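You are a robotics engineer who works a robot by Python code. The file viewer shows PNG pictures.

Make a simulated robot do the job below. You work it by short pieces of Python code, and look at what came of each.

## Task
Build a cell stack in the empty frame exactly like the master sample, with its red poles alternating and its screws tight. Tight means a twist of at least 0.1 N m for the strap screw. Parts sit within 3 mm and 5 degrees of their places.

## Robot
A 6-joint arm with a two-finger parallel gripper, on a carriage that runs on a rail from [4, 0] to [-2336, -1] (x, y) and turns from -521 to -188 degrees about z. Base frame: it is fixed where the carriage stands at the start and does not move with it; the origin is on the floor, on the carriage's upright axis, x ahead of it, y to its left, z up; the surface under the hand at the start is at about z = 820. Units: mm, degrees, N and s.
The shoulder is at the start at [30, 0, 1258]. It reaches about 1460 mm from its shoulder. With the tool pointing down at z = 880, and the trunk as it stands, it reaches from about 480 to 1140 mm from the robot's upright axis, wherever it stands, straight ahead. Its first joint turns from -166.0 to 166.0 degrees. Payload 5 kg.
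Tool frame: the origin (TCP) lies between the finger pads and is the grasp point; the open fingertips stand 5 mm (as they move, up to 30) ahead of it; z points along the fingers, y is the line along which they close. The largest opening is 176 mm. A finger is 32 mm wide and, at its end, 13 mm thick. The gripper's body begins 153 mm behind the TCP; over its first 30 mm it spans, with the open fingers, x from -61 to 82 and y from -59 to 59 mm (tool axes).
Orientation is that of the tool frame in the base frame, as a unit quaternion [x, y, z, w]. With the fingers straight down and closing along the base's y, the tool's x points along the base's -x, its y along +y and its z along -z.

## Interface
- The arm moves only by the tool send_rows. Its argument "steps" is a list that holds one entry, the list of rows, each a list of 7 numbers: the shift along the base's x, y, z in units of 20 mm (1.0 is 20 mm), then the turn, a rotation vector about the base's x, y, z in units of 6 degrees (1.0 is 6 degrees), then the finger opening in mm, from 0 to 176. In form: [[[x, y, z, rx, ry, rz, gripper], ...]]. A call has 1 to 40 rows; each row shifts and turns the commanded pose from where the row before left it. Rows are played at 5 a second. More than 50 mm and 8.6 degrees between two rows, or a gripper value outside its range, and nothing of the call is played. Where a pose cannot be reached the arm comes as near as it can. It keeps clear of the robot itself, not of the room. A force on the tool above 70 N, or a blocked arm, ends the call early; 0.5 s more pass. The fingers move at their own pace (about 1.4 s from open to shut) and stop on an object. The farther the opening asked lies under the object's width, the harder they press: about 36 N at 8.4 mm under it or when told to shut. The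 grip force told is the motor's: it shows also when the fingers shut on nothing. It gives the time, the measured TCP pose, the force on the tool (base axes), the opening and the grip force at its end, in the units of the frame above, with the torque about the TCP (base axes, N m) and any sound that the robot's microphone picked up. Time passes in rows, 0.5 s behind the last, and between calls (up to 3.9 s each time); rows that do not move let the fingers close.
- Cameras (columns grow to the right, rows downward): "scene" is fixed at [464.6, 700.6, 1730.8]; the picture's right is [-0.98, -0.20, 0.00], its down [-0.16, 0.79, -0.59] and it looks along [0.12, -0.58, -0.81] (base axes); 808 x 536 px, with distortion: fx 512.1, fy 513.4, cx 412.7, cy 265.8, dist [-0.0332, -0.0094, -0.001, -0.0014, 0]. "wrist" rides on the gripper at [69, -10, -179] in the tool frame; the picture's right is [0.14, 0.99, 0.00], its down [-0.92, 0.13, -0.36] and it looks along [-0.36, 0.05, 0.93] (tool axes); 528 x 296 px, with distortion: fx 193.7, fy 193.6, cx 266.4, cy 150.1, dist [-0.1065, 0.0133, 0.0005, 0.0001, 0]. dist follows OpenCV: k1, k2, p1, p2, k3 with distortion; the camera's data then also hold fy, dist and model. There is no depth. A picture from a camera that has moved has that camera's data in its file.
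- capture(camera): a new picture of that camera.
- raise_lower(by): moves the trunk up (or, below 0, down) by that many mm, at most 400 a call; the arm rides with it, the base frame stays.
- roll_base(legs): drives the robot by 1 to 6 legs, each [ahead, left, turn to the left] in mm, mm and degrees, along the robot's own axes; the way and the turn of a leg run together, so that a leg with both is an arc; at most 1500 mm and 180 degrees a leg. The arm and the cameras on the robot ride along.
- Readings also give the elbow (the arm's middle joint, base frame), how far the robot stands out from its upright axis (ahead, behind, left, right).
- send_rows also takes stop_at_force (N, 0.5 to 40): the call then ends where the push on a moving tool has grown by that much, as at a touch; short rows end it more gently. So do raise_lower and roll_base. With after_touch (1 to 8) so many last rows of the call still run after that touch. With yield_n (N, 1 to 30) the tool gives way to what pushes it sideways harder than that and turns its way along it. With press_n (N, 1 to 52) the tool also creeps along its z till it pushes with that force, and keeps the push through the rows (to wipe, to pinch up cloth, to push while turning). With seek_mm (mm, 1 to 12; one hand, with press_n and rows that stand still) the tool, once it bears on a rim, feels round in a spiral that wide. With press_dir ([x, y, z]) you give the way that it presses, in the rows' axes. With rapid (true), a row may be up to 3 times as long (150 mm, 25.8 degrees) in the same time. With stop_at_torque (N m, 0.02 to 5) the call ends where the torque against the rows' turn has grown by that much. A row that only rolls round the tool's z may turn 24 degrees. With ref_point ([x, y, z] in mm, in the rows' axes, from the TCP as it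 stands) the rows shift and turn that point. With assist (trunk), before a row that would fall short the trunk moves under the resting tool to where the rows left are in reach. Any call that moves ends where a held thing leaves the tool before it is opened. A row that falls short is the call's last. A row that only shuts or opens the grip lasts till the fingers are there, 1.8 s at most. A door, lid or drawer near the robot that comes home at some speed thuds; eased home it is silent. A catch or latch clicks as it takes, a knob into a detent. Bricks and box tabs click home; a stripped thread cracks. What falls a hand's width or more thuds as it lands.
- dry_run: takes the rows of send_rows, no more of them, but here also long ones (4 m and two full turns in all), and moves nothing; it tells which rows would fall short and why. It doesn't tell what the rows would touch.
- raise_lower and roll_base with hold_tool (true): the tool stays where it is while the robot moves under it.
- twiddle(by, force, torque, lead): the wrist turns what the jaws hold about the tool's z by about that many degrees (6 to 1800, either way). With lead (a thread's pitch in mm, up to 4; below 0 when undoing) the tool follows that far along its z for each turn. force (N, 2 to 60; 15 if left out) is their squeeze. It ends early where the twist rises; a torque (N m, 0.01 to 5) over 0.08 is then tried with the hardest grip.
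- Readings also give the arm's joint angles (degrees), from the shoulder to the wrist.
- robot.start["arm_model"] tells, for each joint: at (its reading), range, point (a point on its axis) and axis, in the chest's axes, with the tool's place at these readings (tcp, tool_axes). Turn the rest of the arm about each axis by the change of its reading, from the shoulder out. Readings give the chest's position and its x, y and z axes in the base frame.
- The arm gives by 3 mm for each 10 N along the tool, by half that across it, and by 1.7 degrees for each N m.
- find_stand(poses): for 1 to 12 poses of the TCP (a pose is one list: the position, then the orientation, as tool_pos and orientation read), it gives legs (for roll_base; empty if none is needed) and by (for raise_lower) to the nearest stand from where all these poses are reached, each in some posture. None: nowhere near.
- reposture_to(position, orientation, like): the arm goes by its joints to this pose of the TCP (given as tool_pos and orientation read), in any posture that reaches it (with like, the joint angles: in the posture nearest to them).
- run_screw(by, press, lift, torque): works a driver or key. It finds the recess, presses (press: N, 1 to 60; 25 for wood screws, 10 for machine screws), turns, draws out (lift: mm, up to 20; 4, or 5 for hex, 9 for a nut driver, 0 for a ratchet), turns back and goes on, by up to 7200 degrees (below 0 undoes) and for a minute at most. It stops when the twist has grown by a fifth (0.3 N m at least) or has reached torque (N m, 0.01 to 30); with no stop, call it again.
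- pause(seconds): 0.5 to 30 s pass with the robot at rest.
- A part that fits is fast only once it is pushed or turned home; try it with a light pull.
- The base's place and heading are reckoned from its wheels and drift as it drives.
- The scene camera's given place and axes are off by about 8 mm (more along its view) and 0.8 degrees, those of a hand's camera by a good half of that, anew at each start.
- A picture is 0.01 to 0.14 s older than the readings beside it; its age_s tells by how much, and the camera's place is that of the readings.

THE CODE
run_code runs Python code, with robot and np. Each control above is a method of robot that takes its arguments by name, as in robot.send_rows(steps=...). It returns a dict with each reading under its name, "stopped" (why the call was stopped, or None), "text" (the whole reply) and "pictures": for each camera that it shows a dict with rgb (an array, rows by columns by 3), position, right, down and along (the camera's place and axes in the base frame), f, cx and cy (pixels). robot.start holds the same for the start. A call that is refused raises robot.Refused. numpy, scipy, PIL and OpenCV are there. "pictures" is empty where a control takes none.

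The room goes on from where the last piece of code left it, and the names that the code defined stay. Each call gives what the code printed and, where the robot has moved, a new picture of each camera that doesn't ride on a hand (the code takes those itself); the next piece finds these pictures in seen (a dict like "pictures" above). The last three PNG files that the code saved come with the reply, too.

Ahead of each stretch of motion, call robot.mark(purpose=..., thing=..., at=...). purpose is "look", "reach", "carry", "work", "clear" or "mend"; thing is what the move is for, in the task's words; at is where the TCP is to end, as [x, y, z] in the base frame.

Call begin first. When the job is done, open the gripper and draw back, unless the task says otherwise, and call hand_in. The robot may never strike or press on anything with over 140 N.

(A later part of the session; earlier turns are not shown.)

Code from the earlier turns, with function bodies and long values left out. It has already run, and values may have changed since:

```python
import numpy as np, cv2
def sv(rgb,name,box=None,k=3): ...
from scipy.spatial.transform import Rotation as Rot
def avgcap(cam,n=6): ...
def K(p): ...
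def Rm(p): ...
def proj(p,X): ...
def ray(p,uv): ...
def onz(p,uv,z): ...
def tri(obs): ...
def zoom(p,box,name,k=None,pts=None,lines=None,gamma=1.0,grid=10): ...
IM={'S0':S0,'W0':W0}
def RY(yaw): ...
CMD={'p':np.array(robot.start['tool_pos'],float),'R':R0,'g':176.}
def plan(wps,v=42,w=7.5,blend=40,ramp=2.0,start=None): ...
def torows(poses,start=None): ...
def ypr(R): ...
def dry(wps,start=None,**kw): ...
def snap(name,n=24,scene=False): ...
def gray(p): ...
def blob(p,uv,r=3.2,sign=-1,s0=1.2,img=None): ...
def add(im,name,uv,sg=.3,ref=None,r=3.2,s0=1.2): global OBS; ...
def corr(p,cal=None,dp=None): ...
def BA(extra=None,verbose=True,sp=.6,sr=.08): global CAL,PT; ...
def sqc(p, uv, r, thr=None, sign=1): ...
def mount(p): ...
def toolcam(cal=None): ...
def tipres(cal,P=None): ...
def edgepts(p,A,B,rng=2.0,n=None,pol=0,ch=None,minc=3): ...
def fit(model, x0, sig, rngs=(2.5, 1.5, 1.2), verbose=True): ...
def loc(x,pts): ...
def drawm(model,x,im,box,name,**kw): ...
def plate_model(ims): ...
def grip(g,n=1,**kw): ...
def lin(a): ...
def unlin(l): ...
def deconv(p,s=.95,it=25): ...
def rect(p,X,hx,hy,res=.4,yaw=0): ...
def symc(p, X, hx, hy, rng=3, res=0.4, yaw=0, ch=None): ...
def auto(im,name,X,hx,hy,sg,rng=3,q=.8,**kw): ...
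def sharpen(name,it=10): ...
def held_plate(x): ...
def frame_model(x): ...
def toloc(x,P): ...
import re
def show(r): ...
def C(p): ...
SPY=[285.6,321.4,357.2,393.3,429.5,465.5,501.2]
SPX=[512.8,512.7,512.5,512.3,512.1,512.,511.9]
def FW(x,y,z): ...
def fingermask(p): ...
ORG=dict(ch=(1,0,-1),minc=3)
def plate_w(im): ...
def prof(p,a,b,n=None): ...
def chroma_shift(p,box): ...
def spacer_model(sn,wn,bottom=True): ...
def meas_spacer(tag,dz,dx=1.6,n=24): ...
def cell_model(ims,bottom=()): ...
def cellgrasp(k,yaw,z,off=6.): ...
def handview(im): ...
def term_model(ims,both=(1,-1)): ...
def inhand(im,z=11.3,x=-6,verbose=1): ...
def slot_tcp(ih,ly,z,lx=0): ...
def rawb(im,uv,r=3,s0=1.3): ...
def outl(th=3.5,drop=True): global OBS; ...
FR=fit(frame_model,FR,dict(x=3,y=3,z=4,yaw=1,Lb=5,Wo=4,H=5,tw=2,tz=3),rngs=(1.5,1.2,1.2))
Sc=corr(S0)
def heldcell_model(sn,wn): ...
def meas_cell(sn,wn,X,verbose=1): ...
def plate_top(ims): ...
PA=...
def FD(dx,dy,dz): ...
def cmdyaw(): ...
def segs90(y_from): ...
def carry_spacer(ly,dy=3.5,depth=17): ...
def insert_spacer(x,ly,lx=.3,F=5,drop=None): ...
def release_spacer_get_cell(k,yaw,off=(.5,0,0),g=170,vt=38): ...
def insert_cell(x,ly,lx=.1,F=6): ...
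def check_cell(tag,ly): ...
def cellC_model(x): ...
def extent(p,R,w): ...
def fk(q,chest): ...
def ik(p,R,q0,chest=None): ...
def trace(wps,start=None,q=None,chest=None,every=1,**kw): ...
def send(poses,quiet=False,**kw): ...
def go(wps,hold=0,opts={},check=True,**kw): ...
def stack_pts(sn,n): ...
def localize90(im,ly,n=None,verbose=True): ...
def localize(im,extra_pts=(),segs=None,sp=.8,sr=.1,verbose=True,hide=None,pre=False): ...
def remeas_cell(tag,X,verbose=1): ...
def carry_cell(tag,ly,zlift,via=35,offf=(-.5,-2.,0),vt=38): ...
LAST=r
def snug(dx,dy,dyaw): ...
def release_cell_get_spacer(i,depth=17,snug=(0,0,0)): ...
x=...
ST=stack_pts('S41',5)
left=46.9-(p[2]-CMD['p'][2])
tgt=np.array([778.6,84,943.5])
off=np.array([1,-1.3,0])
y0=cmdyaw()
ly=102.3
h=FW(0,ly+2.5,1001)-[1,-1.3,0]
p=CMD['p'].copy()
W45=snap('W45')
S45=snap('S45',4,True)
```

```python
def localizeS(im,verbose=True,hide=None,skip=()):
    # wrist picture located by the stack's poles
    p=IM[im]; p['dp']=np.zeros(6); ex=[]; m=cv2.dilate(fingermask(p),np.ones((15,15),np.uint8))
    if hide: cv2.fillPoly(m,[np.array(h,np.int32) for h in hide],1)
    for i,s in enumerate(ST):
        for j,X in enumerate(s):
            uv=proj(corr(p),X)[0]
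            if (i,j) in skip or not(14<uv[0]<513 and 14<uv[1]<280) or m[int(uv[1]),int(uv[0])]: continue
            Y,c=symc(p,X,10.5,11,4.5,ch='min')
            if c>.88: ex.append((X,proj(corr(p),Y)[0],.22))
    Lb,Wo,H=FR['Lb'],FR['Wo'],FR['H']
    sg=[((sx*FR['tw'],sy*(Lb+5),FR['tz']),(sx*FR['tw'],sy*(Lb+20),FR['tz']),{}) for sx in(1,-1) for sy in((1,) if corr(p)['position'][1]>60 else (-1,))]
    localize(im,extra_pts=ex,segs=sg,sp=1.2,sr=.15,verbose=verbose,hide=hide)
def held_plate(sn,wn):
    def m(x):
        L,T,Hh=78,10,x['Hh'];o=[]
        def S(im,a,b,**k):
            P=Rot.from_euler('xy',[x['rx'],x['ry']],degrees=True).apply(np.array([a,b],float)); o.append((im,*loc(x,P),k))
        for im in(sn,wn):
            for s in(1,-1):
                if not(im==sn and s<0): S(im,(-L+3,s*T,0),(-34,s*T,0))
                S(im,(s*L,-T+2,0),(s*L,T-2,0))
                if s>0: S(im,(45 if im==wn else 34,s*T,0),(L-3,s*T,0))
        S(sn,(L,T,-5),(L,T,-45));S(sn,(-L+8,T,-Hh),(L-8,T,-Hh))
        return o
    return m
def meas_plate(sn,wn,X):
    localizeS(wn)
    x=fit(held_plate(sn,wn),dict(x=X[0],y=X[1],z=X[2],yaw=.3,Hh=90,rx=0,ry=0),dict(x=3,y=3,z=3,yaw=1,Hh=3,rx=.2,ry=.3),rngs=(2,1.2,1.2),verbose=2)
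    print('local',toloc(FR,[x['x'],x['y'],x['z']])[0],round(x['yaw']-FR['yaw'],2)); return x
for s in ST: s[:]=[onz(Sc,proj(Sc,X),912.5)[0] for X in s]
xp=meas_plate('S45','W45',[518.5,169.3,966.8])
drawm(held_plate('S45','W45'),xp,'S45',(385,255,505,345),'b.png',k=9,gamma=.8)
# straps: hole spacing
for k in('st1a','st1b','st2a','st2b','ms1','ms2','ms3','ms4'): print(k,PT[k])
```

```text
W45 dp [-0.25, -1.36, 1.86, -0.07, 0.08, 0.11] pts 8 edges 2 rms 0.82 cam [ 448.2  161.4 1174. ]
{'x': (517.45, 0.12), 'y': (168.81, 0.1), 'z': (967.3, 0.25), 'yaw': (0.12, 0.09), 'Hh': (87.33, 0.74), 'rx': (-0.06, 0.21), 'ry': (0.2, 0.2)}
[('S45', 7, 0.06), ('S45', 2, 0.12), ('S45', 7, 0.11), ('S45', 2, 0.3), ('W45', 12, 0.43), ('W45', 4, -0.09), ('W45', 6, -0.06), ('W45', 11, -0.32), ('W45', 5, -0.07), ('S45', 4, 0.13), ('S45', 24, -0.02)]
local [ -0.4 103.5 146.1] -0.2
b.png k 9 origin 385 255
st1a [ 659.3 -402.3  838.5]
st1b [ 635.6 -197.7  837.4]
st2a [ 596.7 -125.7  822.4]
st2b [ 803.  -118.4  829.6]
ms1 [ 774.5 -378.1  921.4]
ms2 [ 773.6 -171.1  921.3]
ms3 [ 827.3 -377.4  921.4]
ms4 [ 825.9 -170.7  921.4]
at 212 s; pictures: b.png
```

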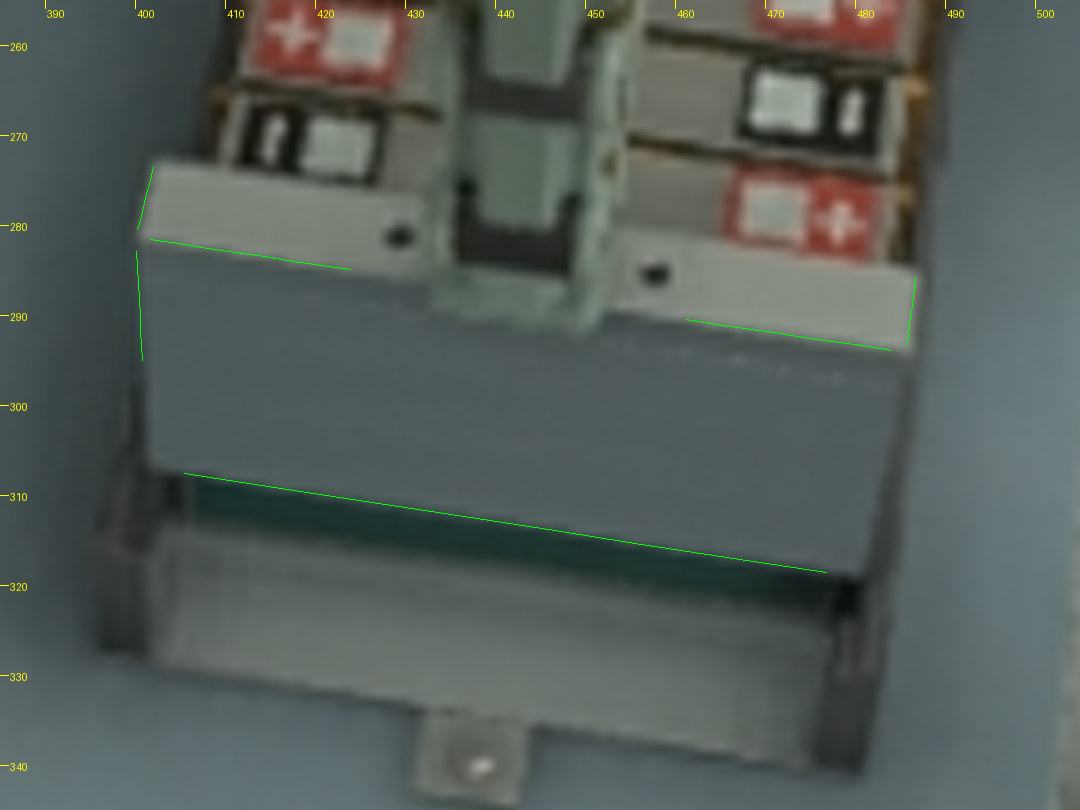

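```python
p=CMD['p'].copy(); y0=cmdyaw()+.15
r=go([(p+FD(.5,-1.4,-8),y0,None,2,4),(p+FD(.5,-1.4,-20),y0,None,2,3.5),(p+FD(.5,-.3,-48),y0,None,2),(p+FD(.5,-.3,-54),y0,None,0,3)],v=5,ramp=1,opts=dict(stop_at_force=6))
snap('W46'); snap('S46',4,True); sharpen('W46')
xp=meas_plate('S46','W46',FW(0,103.2,967.3-(p[2]-CMD['p'][2])))
PA3=fit(plate_top(['S41']),PA,dict(x=3,y=3,yaw=1)); print('plate A',toloc(FR,[PA3['x'],PA3['y'],PA3['z']]))
zoom(IM['W46'],(60,35,340,215),'a.png',k=5,gamma=.8)
```

```text
t 216.0 pos [519.0, 170.2, 948.7] yaw,lean [0.23, -0.12, 0.34] F [0.9, -0.8, -7.0] T [-0.19, -0.11, -0.13] w 14.3 gf 35.5 | pos-cmd [1.7, -0.9, 0.0]
  > stopped in row 15: the force on the tool changed by as much as was asked; the commanded pose now lies on the row's line, as far along as the tool got
W46 dp [-1.51, -1.5, 0.36, 0.01, 0.08, -0.03] pts 8 edges 1 rms 0.75 cam [ 448.9  164.9 1124.3]
{'x': (518.98, 0.11), 'y': (170.23, 0.09), 'z': (916.8, 0.28), 'yaw': (0.25, 0.08), 'Hh': (91.84, 0.8), 'rx': (-0.03, 0.2), 'ry': (-0.3, 0.22)}
[('S46', 7, 0.08), ('S46', 2, 0.12), ('S46', 7, 0.13), ('S46', 2, 0.05), ('W46', 6, -0.02), ('W46', 4, -0.22), ('W46', 6, -0.05), ('W46', 13, -0.02), ('W46', 5, 0.0), ('S46', 3, 0.27), ('S46', 23, 0.03)]
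local [  1.2 104.9  95.6] -0.07
{'x': (519.28, 0.44), 'y': (-38.11, 0.19), 'yaw': (0.19, 0.21)}
plate A [[   0.3 -103.4   90. ]]
a.png k 5 origin 60 35
at 216 s; pictures: scene, a.png
```

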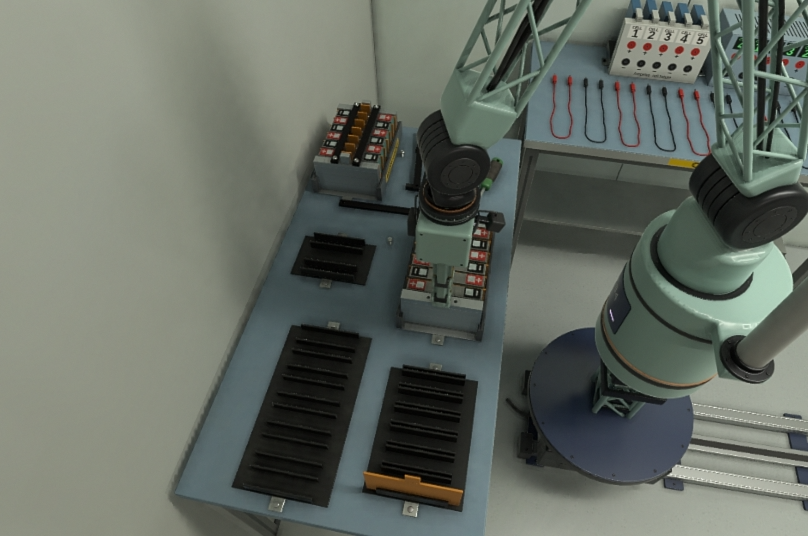

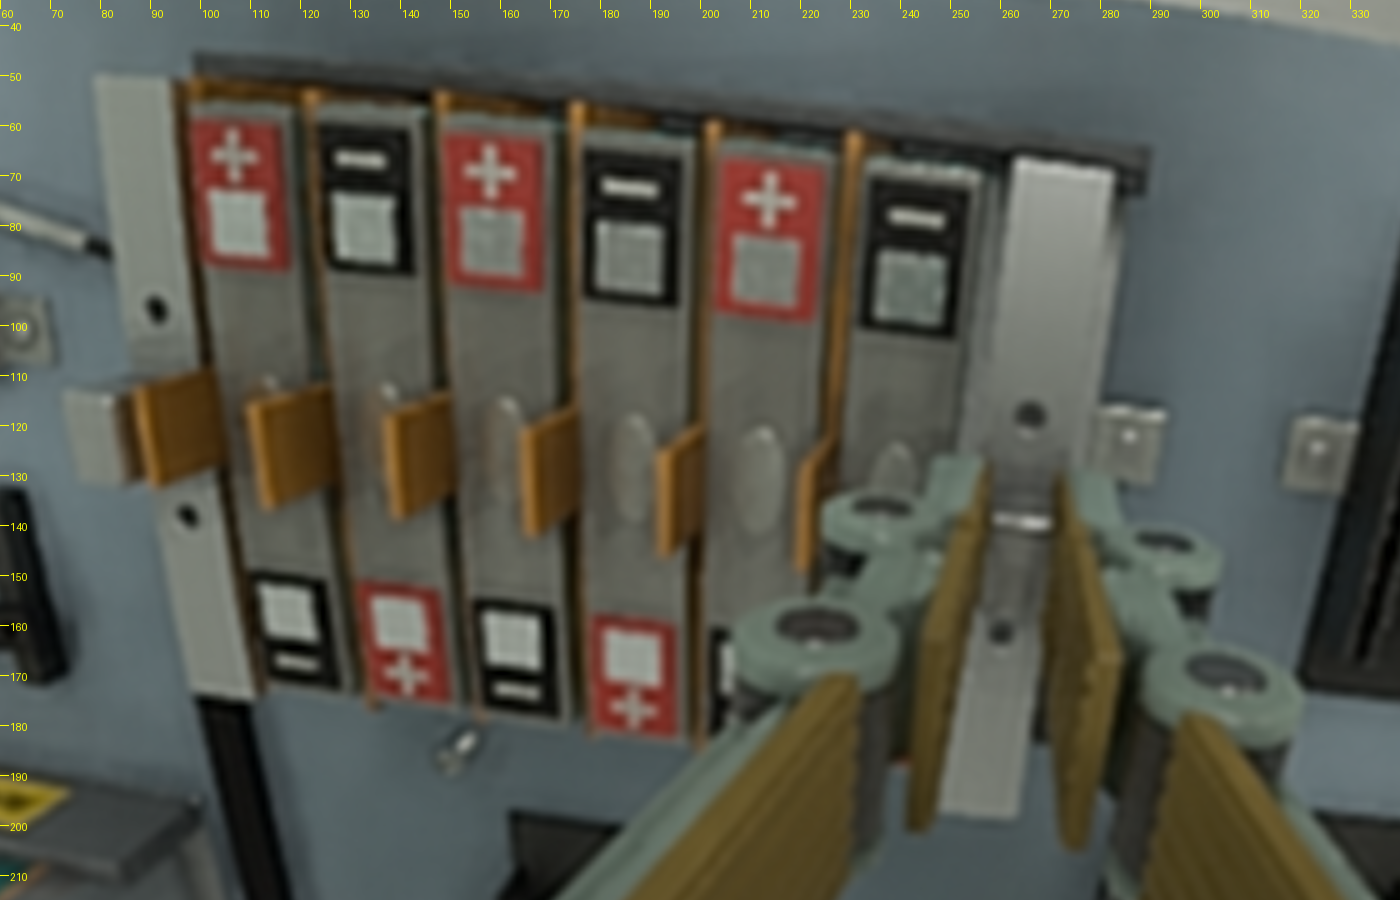

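```python
p=CMD['p'].copy()
r=go([(p+FD(-.8,-1.5,-2),None,None,1,2),(p+FD(-.8,-1.5,-10),None,None,0,2.5)],v=3,ramp=1,opts=dict(stop_at_force=5))
snap('W47'); snap('S47',4,True); sharpen('W47')
xp=meas_plate('S47','W47',FW(.4,103.5,911.6))
```

```text
t 217.6 pos [518.0, 168.2, 944.1] yaw,lean [0.34, -0.11, -0.0] F [2.3, 0.9, -6.6] T [0.01, -0.06, -0.02] w 14.3 gf 35.2 | pos-cmd [1.5, -1.4, 0.0]
  > stopped in row 5: the force on the tool changed by as much as was asked; the commanded pose now lies on the row's line, as far along as the tool got
W47 dp [-1.01, -2.34, 0.06, -0.12, 0.05, 0.12] pts 8 edges 1 rms 0.88 cam [ 447.   161.3 1118.6]
{'x': (517.63, 0.11), 'y': (168.31, 0.09), 'z': (911.4, 0.27), 'yaw': (0.3, 0.08), 'Hh': (92.0, 0.81), 'rx': (-0.01, 0.2), 'ry': (-0.24, 0.21)}
[('S47', 7, 0.04), ('S47', 2, 0.03), ('S47', 7, 0.12), ('S47', 2, 0.1), ('W47', 9, -0.07), ('W47', 4, -0.11), ('W47', 6, -0.05), ('W47', 13, 0.08), ('W47', 5, 0.02), ('S47', 3, 0.16), ('S47', 22, 0.03)]
local [ -0.2 103.   90.2] -0.02
at 218 s; pictures: scene
```

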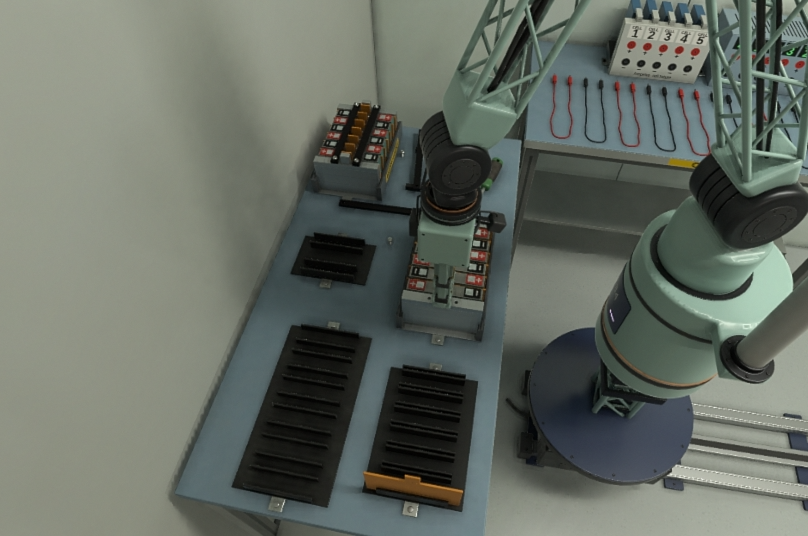

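```python
p=CMD['p']+FD(.3,.45,0)
send([(p,CMD['R'],0),(p+[0,0,-1],CMD['R'],0)],quiet=True)
robot.mark(purpose='clear',thing='end plate',at=(p+[0,0,45]).round().tolist())
send([(p+[0,0,-1],CMD['R'],23)],quiet=True)
i=6; tgt=np.array([SPX[i],SPY[i],930.7+29.5-11.5]); OFFR=np.array([0,-1.5,-1])
robot.mark(purpose='reach',thing='spacer',at=tgt.round().tolist())
r=go([(p+[0,0,46],.35,23,16,22),(tgt-OFFR+[0,0,42],.35,18,22),(tgt-OFFR,.35,18,0,16)],v=42)
r=grip(0,2)
robot.mark(purpose='carry',thing='spacer',at=FW(0,91,968).round().tolist())
p=CMD['p'].copy(); h=FW(0,90.8,1047)-[1.8,-1.3,0]
r=go([(p+[0,0,50],None,0,22,24),([h[0],h[1]+130,1076],.32,0,50),([h[0],h[1],1076],.32,0,8,30),(h,.32,0,0,10)],hold=1,v=42)
x=meas_spacer('48',43.5,1)
zoom(IM['W48'],(140,45,340,200),'a.png',k=6,gamma=.8)
drawm(spacer_model('S48','W48'),x,'S48',(385,215,505,345),'b.png',k=8,gamma=.8)
```

```text
t 223.1 pos [513.2, 501.7, 951.0] yaw,lean [0.34, 0.11, 0.11] F [0.4, -1.5, 0.5] T [0.04, 0.01, 0.03] w 17.5 gf 0.0 | pos-cmd [1.3, -1.0, 1.3]
t 224.1 pos [513.2, 501.6, 951.0] yaw,lean [0.34, -0.0, 0.11] F ('mean', [0.23, 0.38, 0.17]) T [0.0, -0.01, -0.05] w 2.5 gf 29.8 | pos-cmd [1.3, -1.1, 1.3]
Traceback (most recent call last):
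  File "code84", line 12, in <module>
    r=go([(p+[0,0,50],None,0,22,24),([h[0],h[1]+130,1076],.32,0,50),([h[0],h[1],1076],.32,0,8,30),(h,.32,0,0,10)],hold=1,v=42)
  File "code61", line 9, in go
    if 'every row is in reach' not in d or (mn<8 and mx>20): raise RuntimeError(f'path refused: {d}; wrist bend {mn:.0f}, joint step {mx:.0f}')
                                                             ^^^^^^^^^^^^^^^^^^^^^^^^^^^^^^^^^^^^^^^^^^^^^^^^^^^^^^^^^^^^^^^^^^^^^^^^^^^^^^^^^^
RuntimeError: path refused: would fall short: row 9, 10, 11, 12, 13 (row 9: the arm would meet the robot's body; short by 17.0 mm and 0.0 degrees; another posture of the arm reaches the last pose; with assist the robot looks for a place from which the rows are in reach); wrist bend 35, joint step 3
at 224 s; pictures: scene
```

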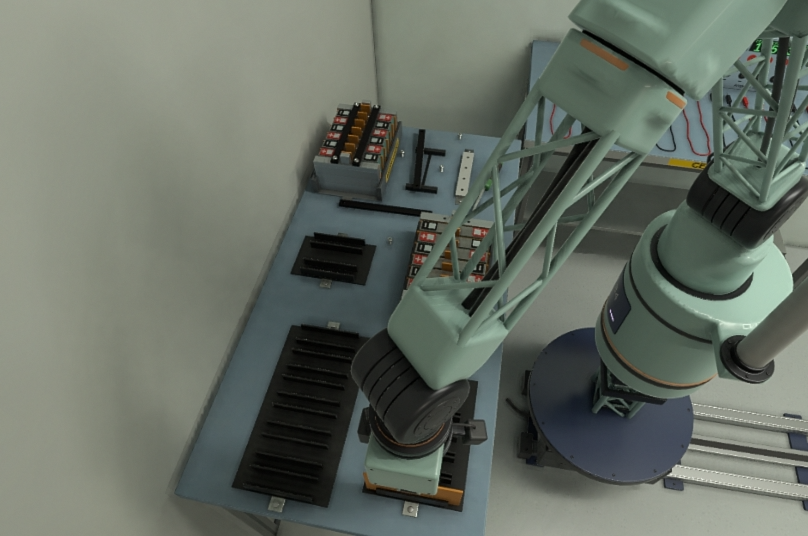

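```python
for X in [(518,156),(518,-38),(492,-38),(492,168)]:
    out=[]
    for z in (1000,1020,1040,1060,1080):
        d=robot.dry_run(steps=[torows([(np.array([560,300,1000.]),RY(.3),0),(np.array([*X,z],float),RY(.3),0)])])['text']
        q,e=ik(np.array([*X,z],float),RY(.3),LAST['joint angles'])
        out.append((z,'ok' if 'every row' in d else re.findall(r'short by [\d.]+',d)[:1],round(q[1],1)))
    print(X,out)
print(d)
for ch in (1120,1180,1260,1380):
    print(ch,[ik(np.array(p_,float),RY(.3),LAST['joint angles'],np.array([0,0,ch]))[0][[1,3,5]].round(0).tolist() for p_ in[(518,156,1076),(518,156,965),(492,-38,945),(492,-38,1130),(545,168,1130)]])
```

```text
(518, 156) [(1000, 'ok', np.float64(18.2)), (1020, 'ok', np.float64(16.5)), (1040, 'ok', np.float64(14.9)), (1060, 'ok', np.float64(13.3)), (1080, ['short by 21.0'], np.float64(11.9))]
(518, -38) [(1000, 'ok', np.float64(16.9)), (1020, 'ok', np.float64(15.1)), (1040, 'ok', np.float64(13.4)), (1060, 'ok', np.float64(11.8)), (1080, 'ok', np.float64(10.2))]
(492, -38) [(1000, 'ok', np.float64(15.3)), (1020, 'ok', np.float64(13.4)), (1040, 'ok', np.float64(11.6)), (1060, 'ok', np.float64(10.0)), (1080, 'ok', np.float64(8.4))]
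(492, 168) [(1000, 'ok', np.float64(17.0)), (1020, 'ok', np.float64(15.2)), (1040, 'ok', np.float64(13.5)), (1060, ['short by 26.0'], np.float64(11.9)), (1080, ['short by 46.0'], np.float64(10.4))]
would fall short: row 2 (row 2: the arm would meet the robot's body; short by 46.0 mm and 0.0 degrees; the last pose is in reach with the trunk moved by 50.0 mm; with assist the robot looks for a place from which the rows are in reach)
1120 [[12.0, 129.0, 39.0], [21.0, 134.0, 24.0], [21.0, 141.0, 18.0], [5.0, 130.0, 45.0], [11.0, 122.0, 47.0]]
1180 [[17.0, 132.0, 31.0], [27.0, 136.0, 16.0], [28.0, 143.0, 10.0], [9.0, 134.0, 37.0], [15.0, 126.0, 40.0]]
1260 [[24.0, 136.0, 20.0], [36.0, 138.0, 6.0], [37.0, 144.0, -1.0], [16.0, 139.0, 25.0], [21.0, 130.0, 29.0]]
1380 [[37.0, 138.0, 5.0], [49.0, 137.0, -7.0], [52.0, 143.0, -15.0], [29.0, 143.0, 7.0], [32.0, 134.0, 14.0]]
at 224 s; pictures: scene
```

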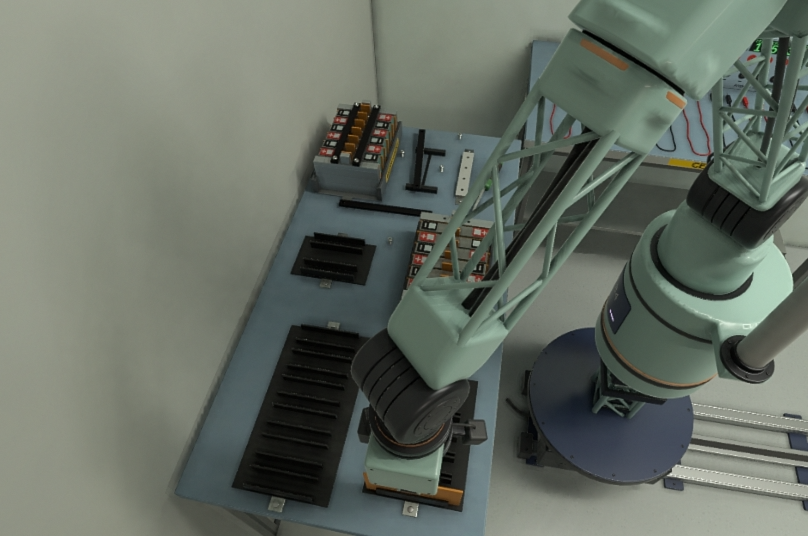

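```python
r=robot.raise_lower(by=45); LAST=r; CMD['p']=CMD['p']+[0,0,45]; show(r)
r=go([([h[0],h[1]+140,1077],.32,0,50),([h[0],h[1],1077],.32,0,8,30),(h+[0,0,1.5],.32,0,0,10)],hold=1,v=42)
x=meas_spacer('48',45,1)
zoom(IM['W48'],(140,45,340,200),'a.png',k=6,gamma=.8)
drawm(spacer_model('S48','W48'),x,'S48',(385,215,505,345),'b.png',k=8,gamma=.8)
```

```text
t 225.3 pos [513.0, 499.9, 996.5] yaw,lean [0.34, -0.0, 0.11] F [0.7, 0.5, 0.6] T [0.03, -0.02, -0.02] w 2.5 gf 29.9 | pos-cmd [1.1, -2.8, 1.8]
t 228.6 pos [518.2, 154.5, 1048.4] yaw,lean [0.34, 0.11, 0.11] F [-0.2, 0.6, -0.6] T [0.03, 0.0, -0.01] w 2.5 gf 29.4 | pos-cmd [2.1, -2.9, -0.1]
W48 dp [0.54, -0.54, 0.49, 0.09, 0.05, 0.09] pts 4 edges 7 rms 0.46 cam [ 448.7  149.1 1224.1]
{'x': (517.52, 0.29), 'y': (155.36, 0.21), 'z': (1002.39, 0.39), 'yaw': (0.27, 0.22), 'rx': (-0.0, 0.19), 'ry': (0.46, 0.29), 'T': (1.83, 0.1), 'Hh': (84.44, 0.62), 'b': (0.99, 0.19)}
local top [ -0.4  90.  181.2] start [  0.1  90.4 183.2]
a.png k 6 origin 140 45
b.png k 8 origin 385 215
at 229 s; pictures: scene, a.png, b.png
```

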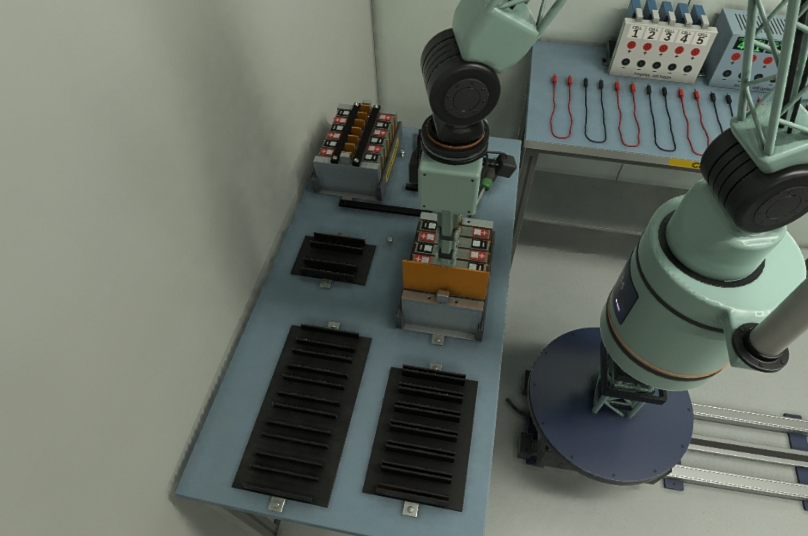

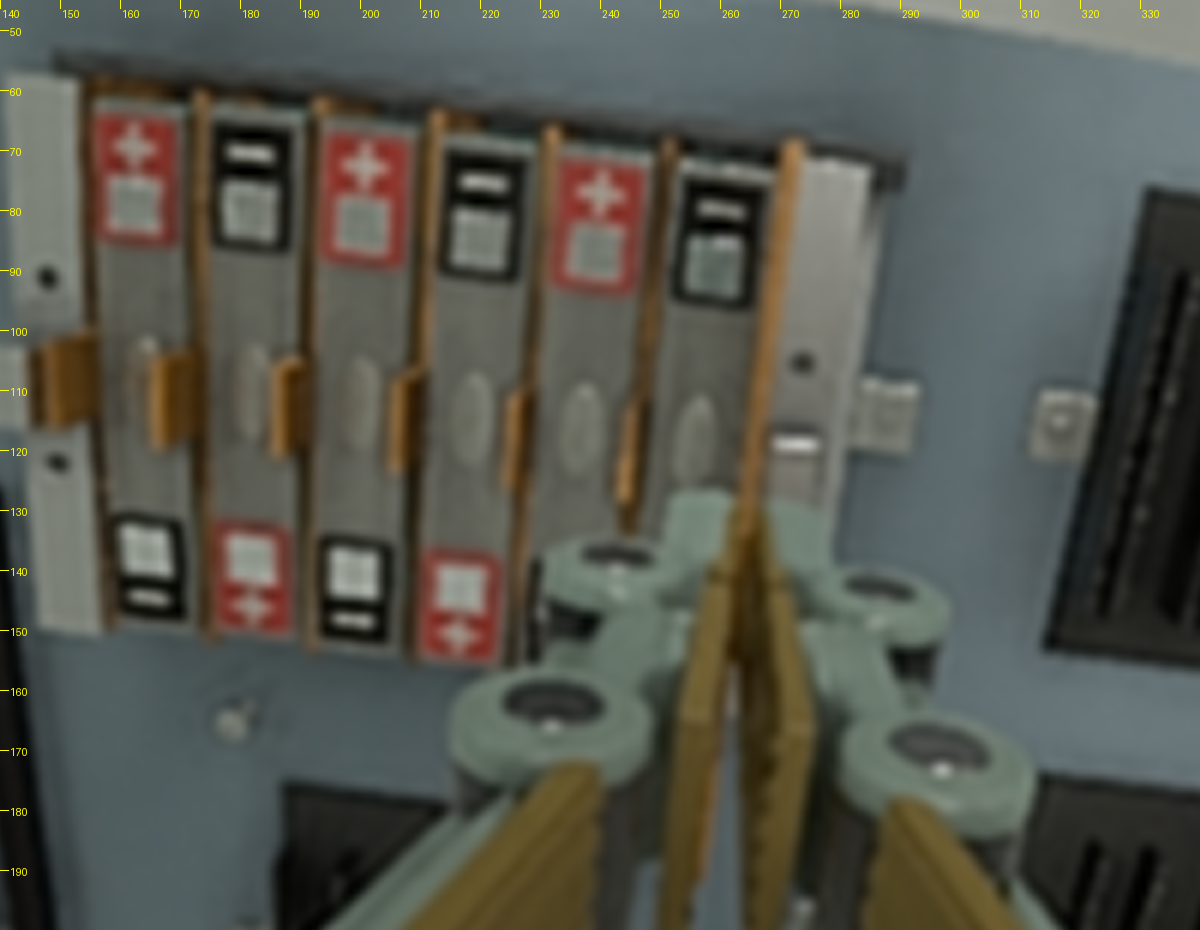

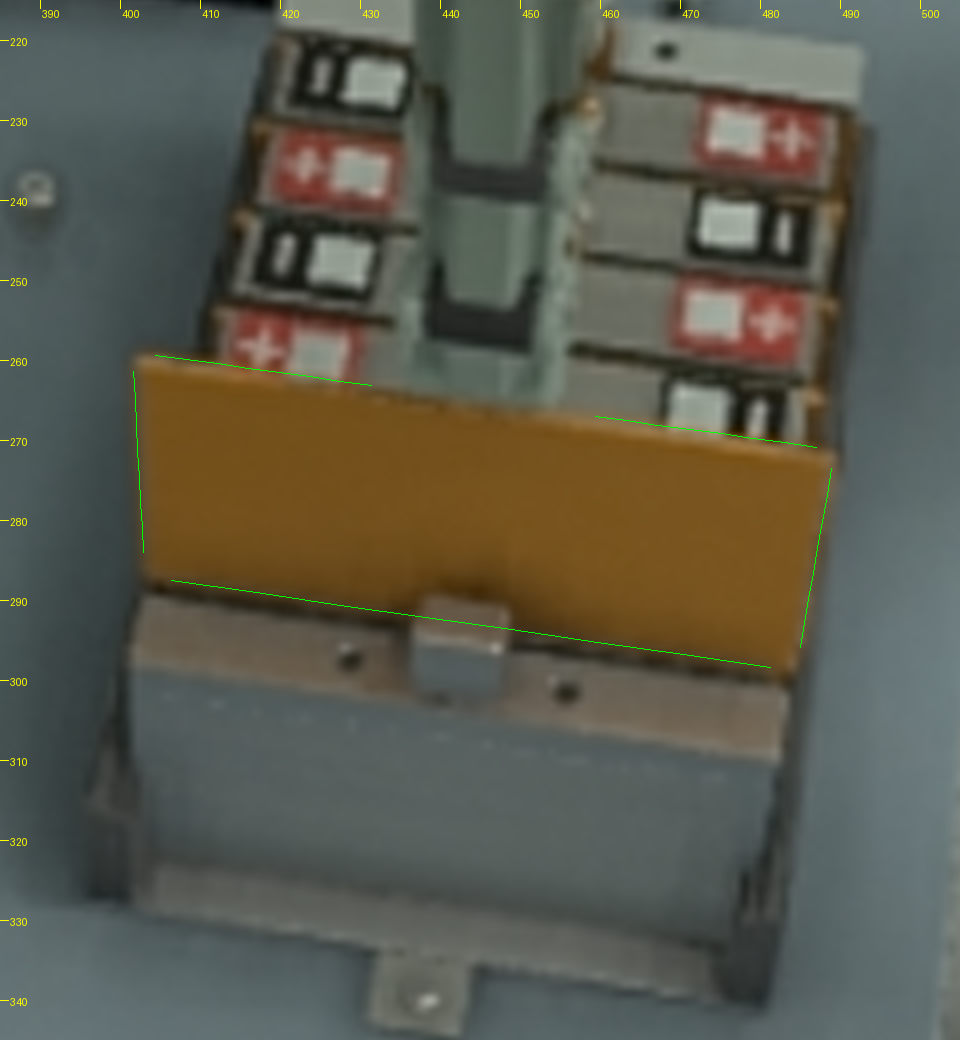

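```python
p=CMD['p'].copy()
r=go([(p+FD(.2,.5,-2.5),None,None,1,2),(p+FD(.2,.5,-10),None,None,0,3),(p+FD(.3,.8,-47),None,None,0,5),(p+FD(.3,.8,-57),None,None,0,3),(p+FD(.3,.8,-81),None,None,0,5)],v=5,ramp=1,opts=dict(stop_at_force=5))
print('sank',p[2]-CMD['p'][2])
snap('S49',4,True); zoom(IM['S49'],(385,215,505,345),'b.png',k=8,gamma=.8)
```

```text
t 230.2 pos [519.8, 158.5, 1041.8] yaw,lean [0.34, -0.0, 0.11] F [0.4, 0.0, 0.8] T [0.03, -0.02, 0.0] w 2.5 gf 29.5 | pos-cmd [3.5, 0.6, 0.0]
  > stopped in row 5: the force on the tool changed by as much as was asked; the commanded pose now lies on the row's line, as far along as the tool got
sank 6.706895131949295
b.png k 8 origin 385 215
at 230 s; pictures: scene, b.png
```

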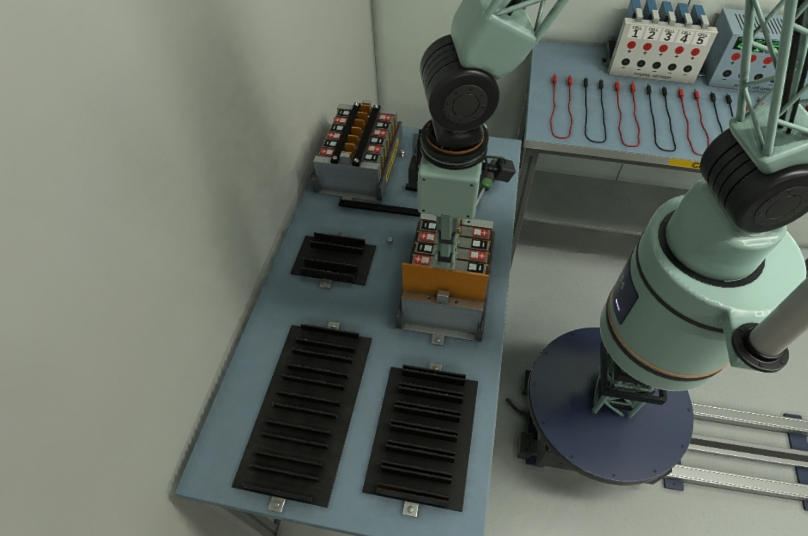

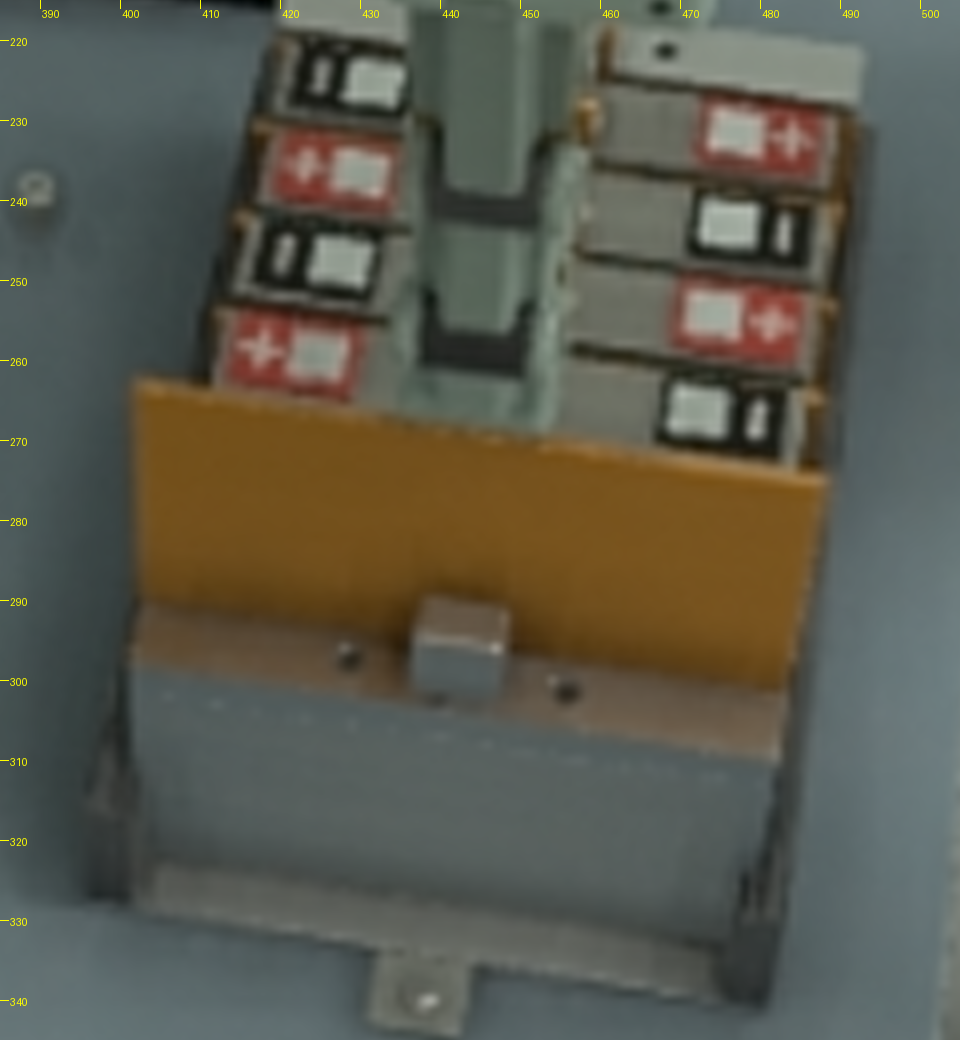

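```python
def meas_spacer2(tag,X):
    snap('W'+tag); snap('S'+tag,4,True); sharpen('W'+tag); localizeS('W'+tag)
    x=fit(spacer_model('S'+tag,'W'+tag,False),dict(x=X[0],y=X[1],z=X[2],yaw=.3,rx=0,ry=0,T=1.8,Hh=60,b=.9),dict(x=3,y=3,z=2,yaw=.5,rx=.2,ry=.4,T=.5,b=.4),verbose=1)
    print('local top',toloc(FR,[x['x'],x['y'],x['z']])[0]); return x
x=meas_spacer2('49',FW(.5,92,996.5))
PB=fit(plate_top(['S49']),dict(x=517.8,y=168.7,z=911.2,yaw=.3,L=78,T=10),dict(x=3,y=3,yaw=1)); print('plate B',toloc(FR,[PB['x'],PB['y'],PB['z']]))
print(toloc(FR,onz(Sc,[rawb('S49',uv,2.4,.9) for uv in[(455.8,301.4),(428.7,297.2)]],911.2)))
```

```text
W49 dp [0.78, -0.54, 0.39, -0.02, 0.08, 0.06] pts 8 edges 2 rms 0.57 cam [ 448.7  150.7 1216.2]
{'x': (518.23, 0.23), 'y': (157.14, 0.23), 'z': (994.68, 0.42), 'yaw': (0.48, 0.24), 'rx': (-0.0, 0.2), 'ry': (0.72, 0.35), 'T': (1.85, 0.1), 'b': (0.99, 0.19)}
local top [  0.4  91.8 173.5]
{'x': (517.61, 0.26), 'y': (167.85, 0.18), 'yaw': (-0.2, 0.19)}
plate B [[ -0.2 102.5  90. ]]
[[-26.5 102.3  90. ]
 [ 24.7 102.4  90. ]]
at 230 s; pictures: none, as the robot has not moved
```

```python
p=CMD['p'].copy()
r=go([(p+FD(-.2,-1.2,0),None,None,0,1.5),(p+FD(-.2,-1.2,-6),None,None,0,3),(p+FD(-.2,-.8,-38),None,None,0,5),(p+FD(-.2,-.8,-50),None,None,0,3),(p+FD(-.2,-.8,-73.5),None,None,0,5)],v=5,ramp=1,opts=dict(stop_at_force=5))
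d=p[2]-CMD['p'][2]; print('sank',d)
x=meas_spacer2('50',FW(.2,90.8,994.7-d))
zoom(IM['S50'],(385,215,505,345),'b.png',k=8,gamma=.8)
```

```text
t 231.4 pos [518.2, 157.1, 1042.6] yaw,lean [0.34, -0.0, 0.11] F [0.4, 0.1, 0.5] T [0.01, 0.0, -0.02] w 2.5 gf 29.6 | pos-cmd [2.1, 0.4, 0.0]
  > stopped in row 4: the force on the tool changed by as much as was asked; the commanded pose now lies on the row's line, as far along as the tool got
sank -0.802614957906826
W50 dp [-1.25, -1.91, 0.59, -0.0, -0.03, 0.06] pts 8 edges 2 rms 0.72 cam [ 449.1  150.2 1216.3]
{'x': (518.35, 0.25), 'y': (156.14, 0.23), 'z': (994.62, 0.43), 'yaw': (0.46, 0.25), 'rx': (-0.0, 0.2), 'ry': (0.97, 0.38), 'T': (1.82, 0.1), 'b': (1.04, 0.2)}
local top [  0.5  90.8 173.4]
b.png k 8 origin 385 215
at 231 s; pictures: scene, b.png
```

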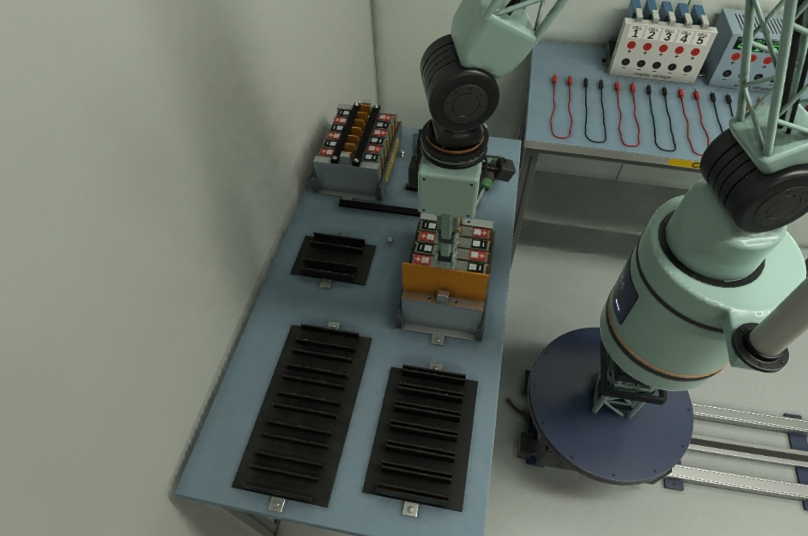

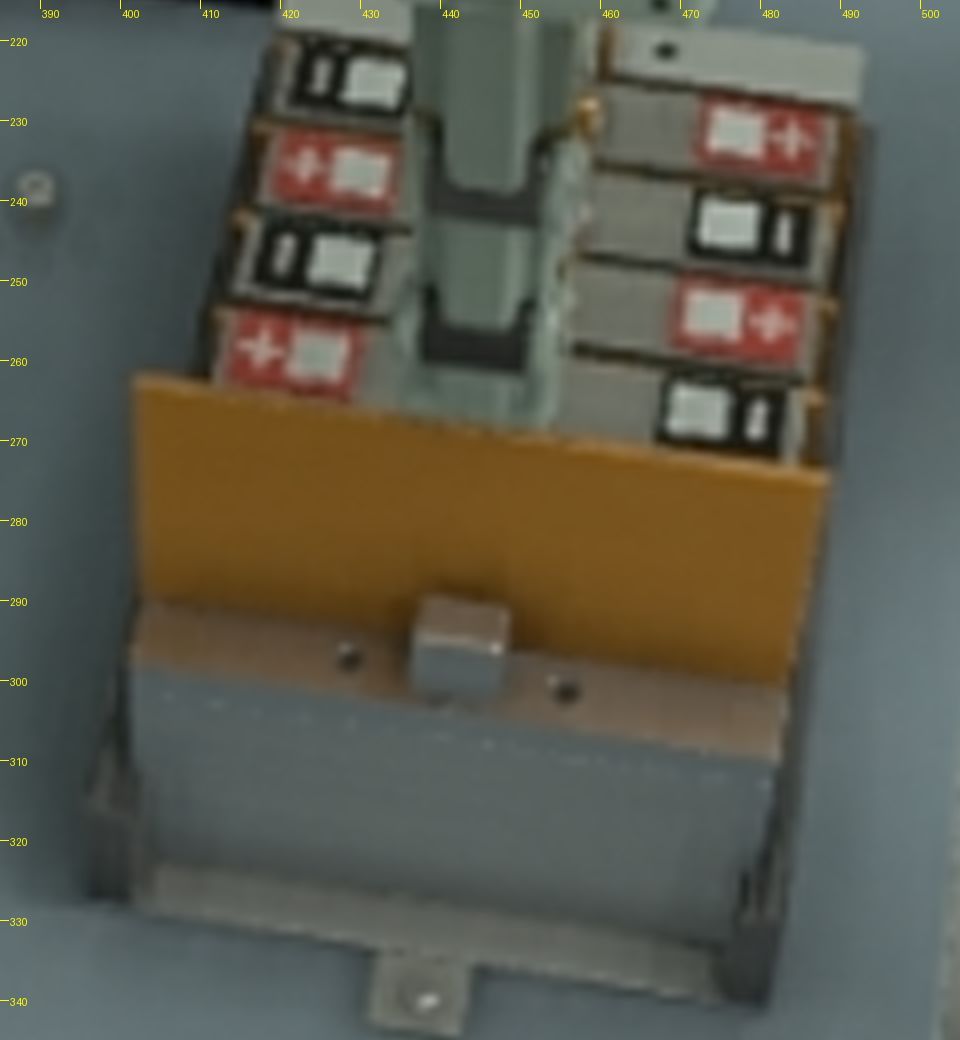

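```python
w=IM['W50']; pc=corr(w)
L=[proj(pc,loc(FR,np.linspace((-78,y,z),(-15,y,z),6))) for y,z in[(88,87.5),(93,90),(113,90)]]
zoom(w,(245,60,295,130),'a.png',k=16,gamma=.8,grid=5)
zoom(w,(245,60,295,130),'b.png',k=16,gamma=.8,grid=5,lines=L)
w=IM['W47']; pc=corr(w); L=[proj(pc,loc(FR,np.linspace((-78,y,z),(-15,y,z),6))) for y,z in[(88,87.5),(93,90),(113,90),(61.5,87.5)]]
zoom(w,(225,58,295,130),'c.png',k=14,gamma=.8,grid=5,lines=L)
print(toloc(FR,symc(IM['W50'],FW(-48,74.7,912.5),10.5,11,3,ch='min')[0]))
```

```text
a.png k 16 origin 245 60
b.png k 16 origin 245 60
c.png k 14 origin 225 58
[[-48.6  75.8  91.3]]
at 231 s; pictures: a.png, b.png, c.png
```

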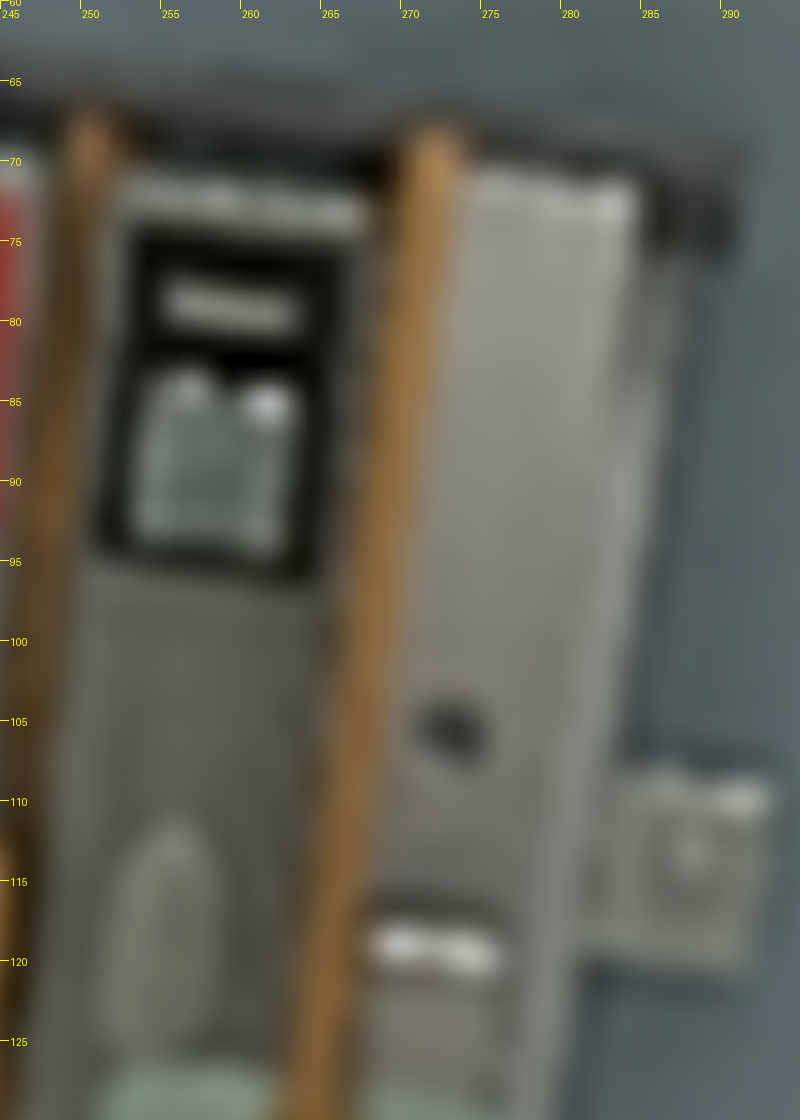

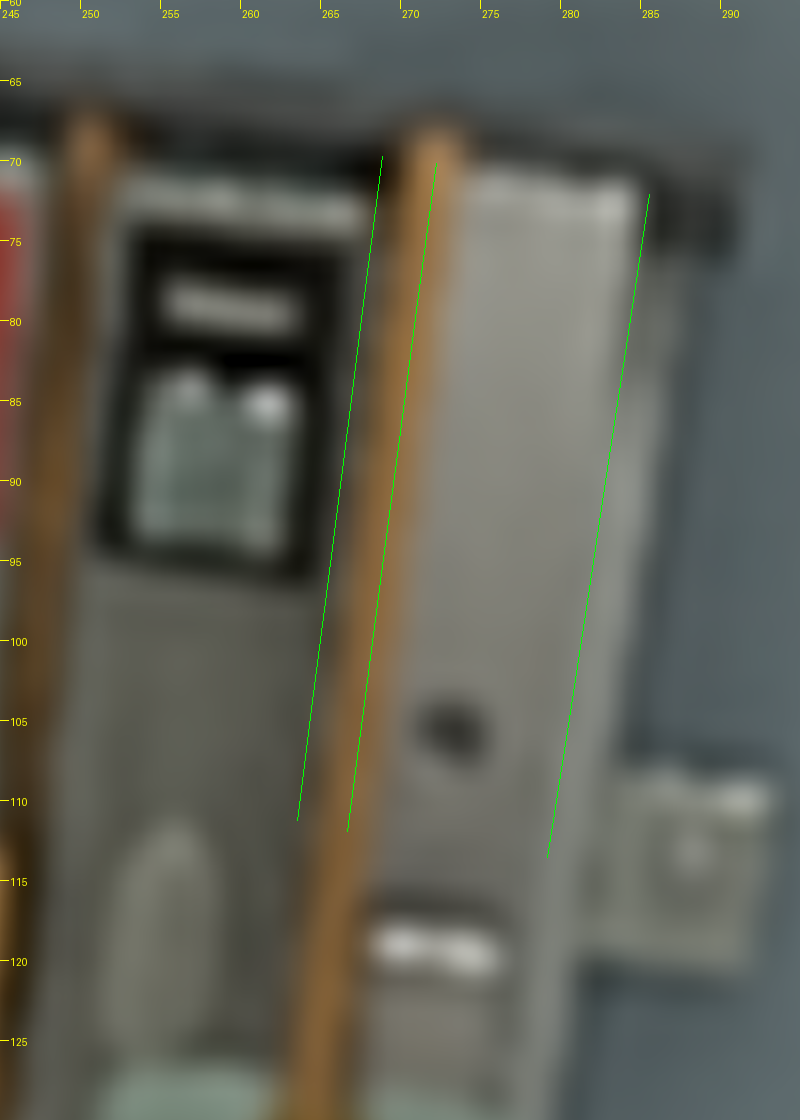

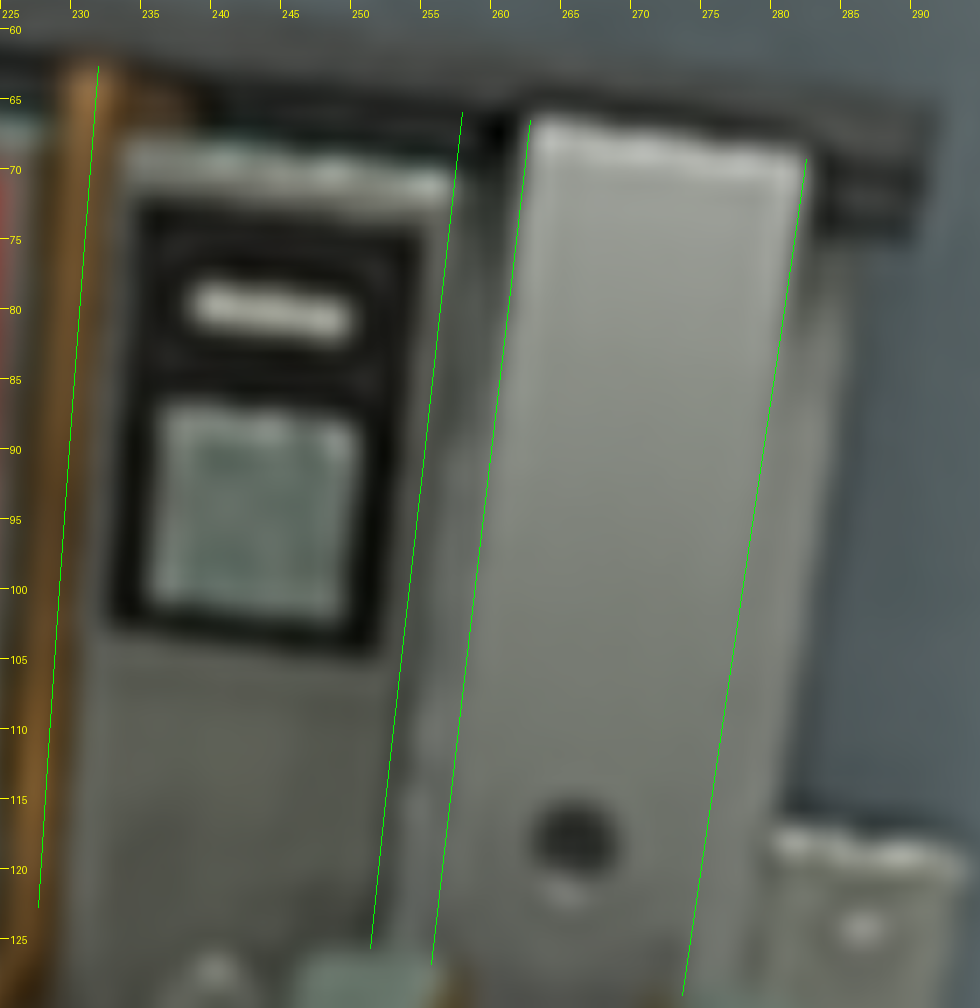

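```python
# a seated spacer: top edge, seen from the scene (S41) and from the wrist (W42, W44, W45..47)
def seated(x):
    o=[]
    def S(im,a,b,**k): o.append((im,*loc(x,[a,b]),k))
    S('S41',(-70,-1.5,0),(-20,-1.5,0),**ORG);S('S41',(20,-1.5,0),(70,-1.5,0),**ORG)
    for im in('W45','W47','W50'):
        S(im,(-75,-1.5,0),(-20,-1.5,0),**ORG); S(im,(-75,1.5,0),(-20,1.5,0),**ORG)
    return o
X=FW(0,61,906); xs=fit(seated,dict(x=X[0],y=X[1],z=X[2],yaw=.3),dict(y=2,z=3,yaw=.5),rngs=(1.5,1.2),verbose=2); print(toloc(FR,[xs['x'],xs['y'],xs['z']]))
zoom(IM['S41'],(395,255,500,335),'a.png',k=12,gamma=.8,lines=[proj(Sc,loc(FR,[(-78,60,z),(78,60,z)])) for z in(85,)]+[proj(Sc,loc(FR,[(-70,62.5,0),(70,62.5,0)]))])
# plate B, each end on its own, from the scene
for sn in('S48','S50'):
  for a,b in[(-75,-35),(35,75)]:
    for ye in(93,113):
        A,B=loc(FR,[(a,ye,90.2),(b,ye,90.2)]); es=edgepts(IM[sn],A,B,1.5)
        print(sn,(a,b),ye,np.round(np.median(toloc(FR,onz(Sc,[e[1] for e in es],911.4))[:,1]),2) if es else None,end=' | ')
  print()
```

```text
{'y': (125.54, 0.24), 'z': (904.79, 0.5), 'yaw': (0.14, 0.19)}
[('S41', 8, -0.0), ('S41', 8, 0.07), ('W45', 13, -0.36), ('W45', 13, 0.41), ('W47', 17, -0.25), ('W47', 17, 0.18), ('W50', 10, -0.18), ('W50', 12, 0.58)]
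[[-0.  60.2 83.6]]
a.png k 12 origin 395 255
S48 (-75, -35) 93 92.7 | S48 (-75, -35) 113 112.5 | S48 (35, 75) 93 93.1 | S48 (35, 75) 113 112.85 | 
S50 (-75, -35) 93 92.74 | S50 (-75, -35) 113 112.48 | S50 (35, 75) 93 95.55 | S50 (35, 75) 113 112.2 |
at 231 s; pictures: a.png
```

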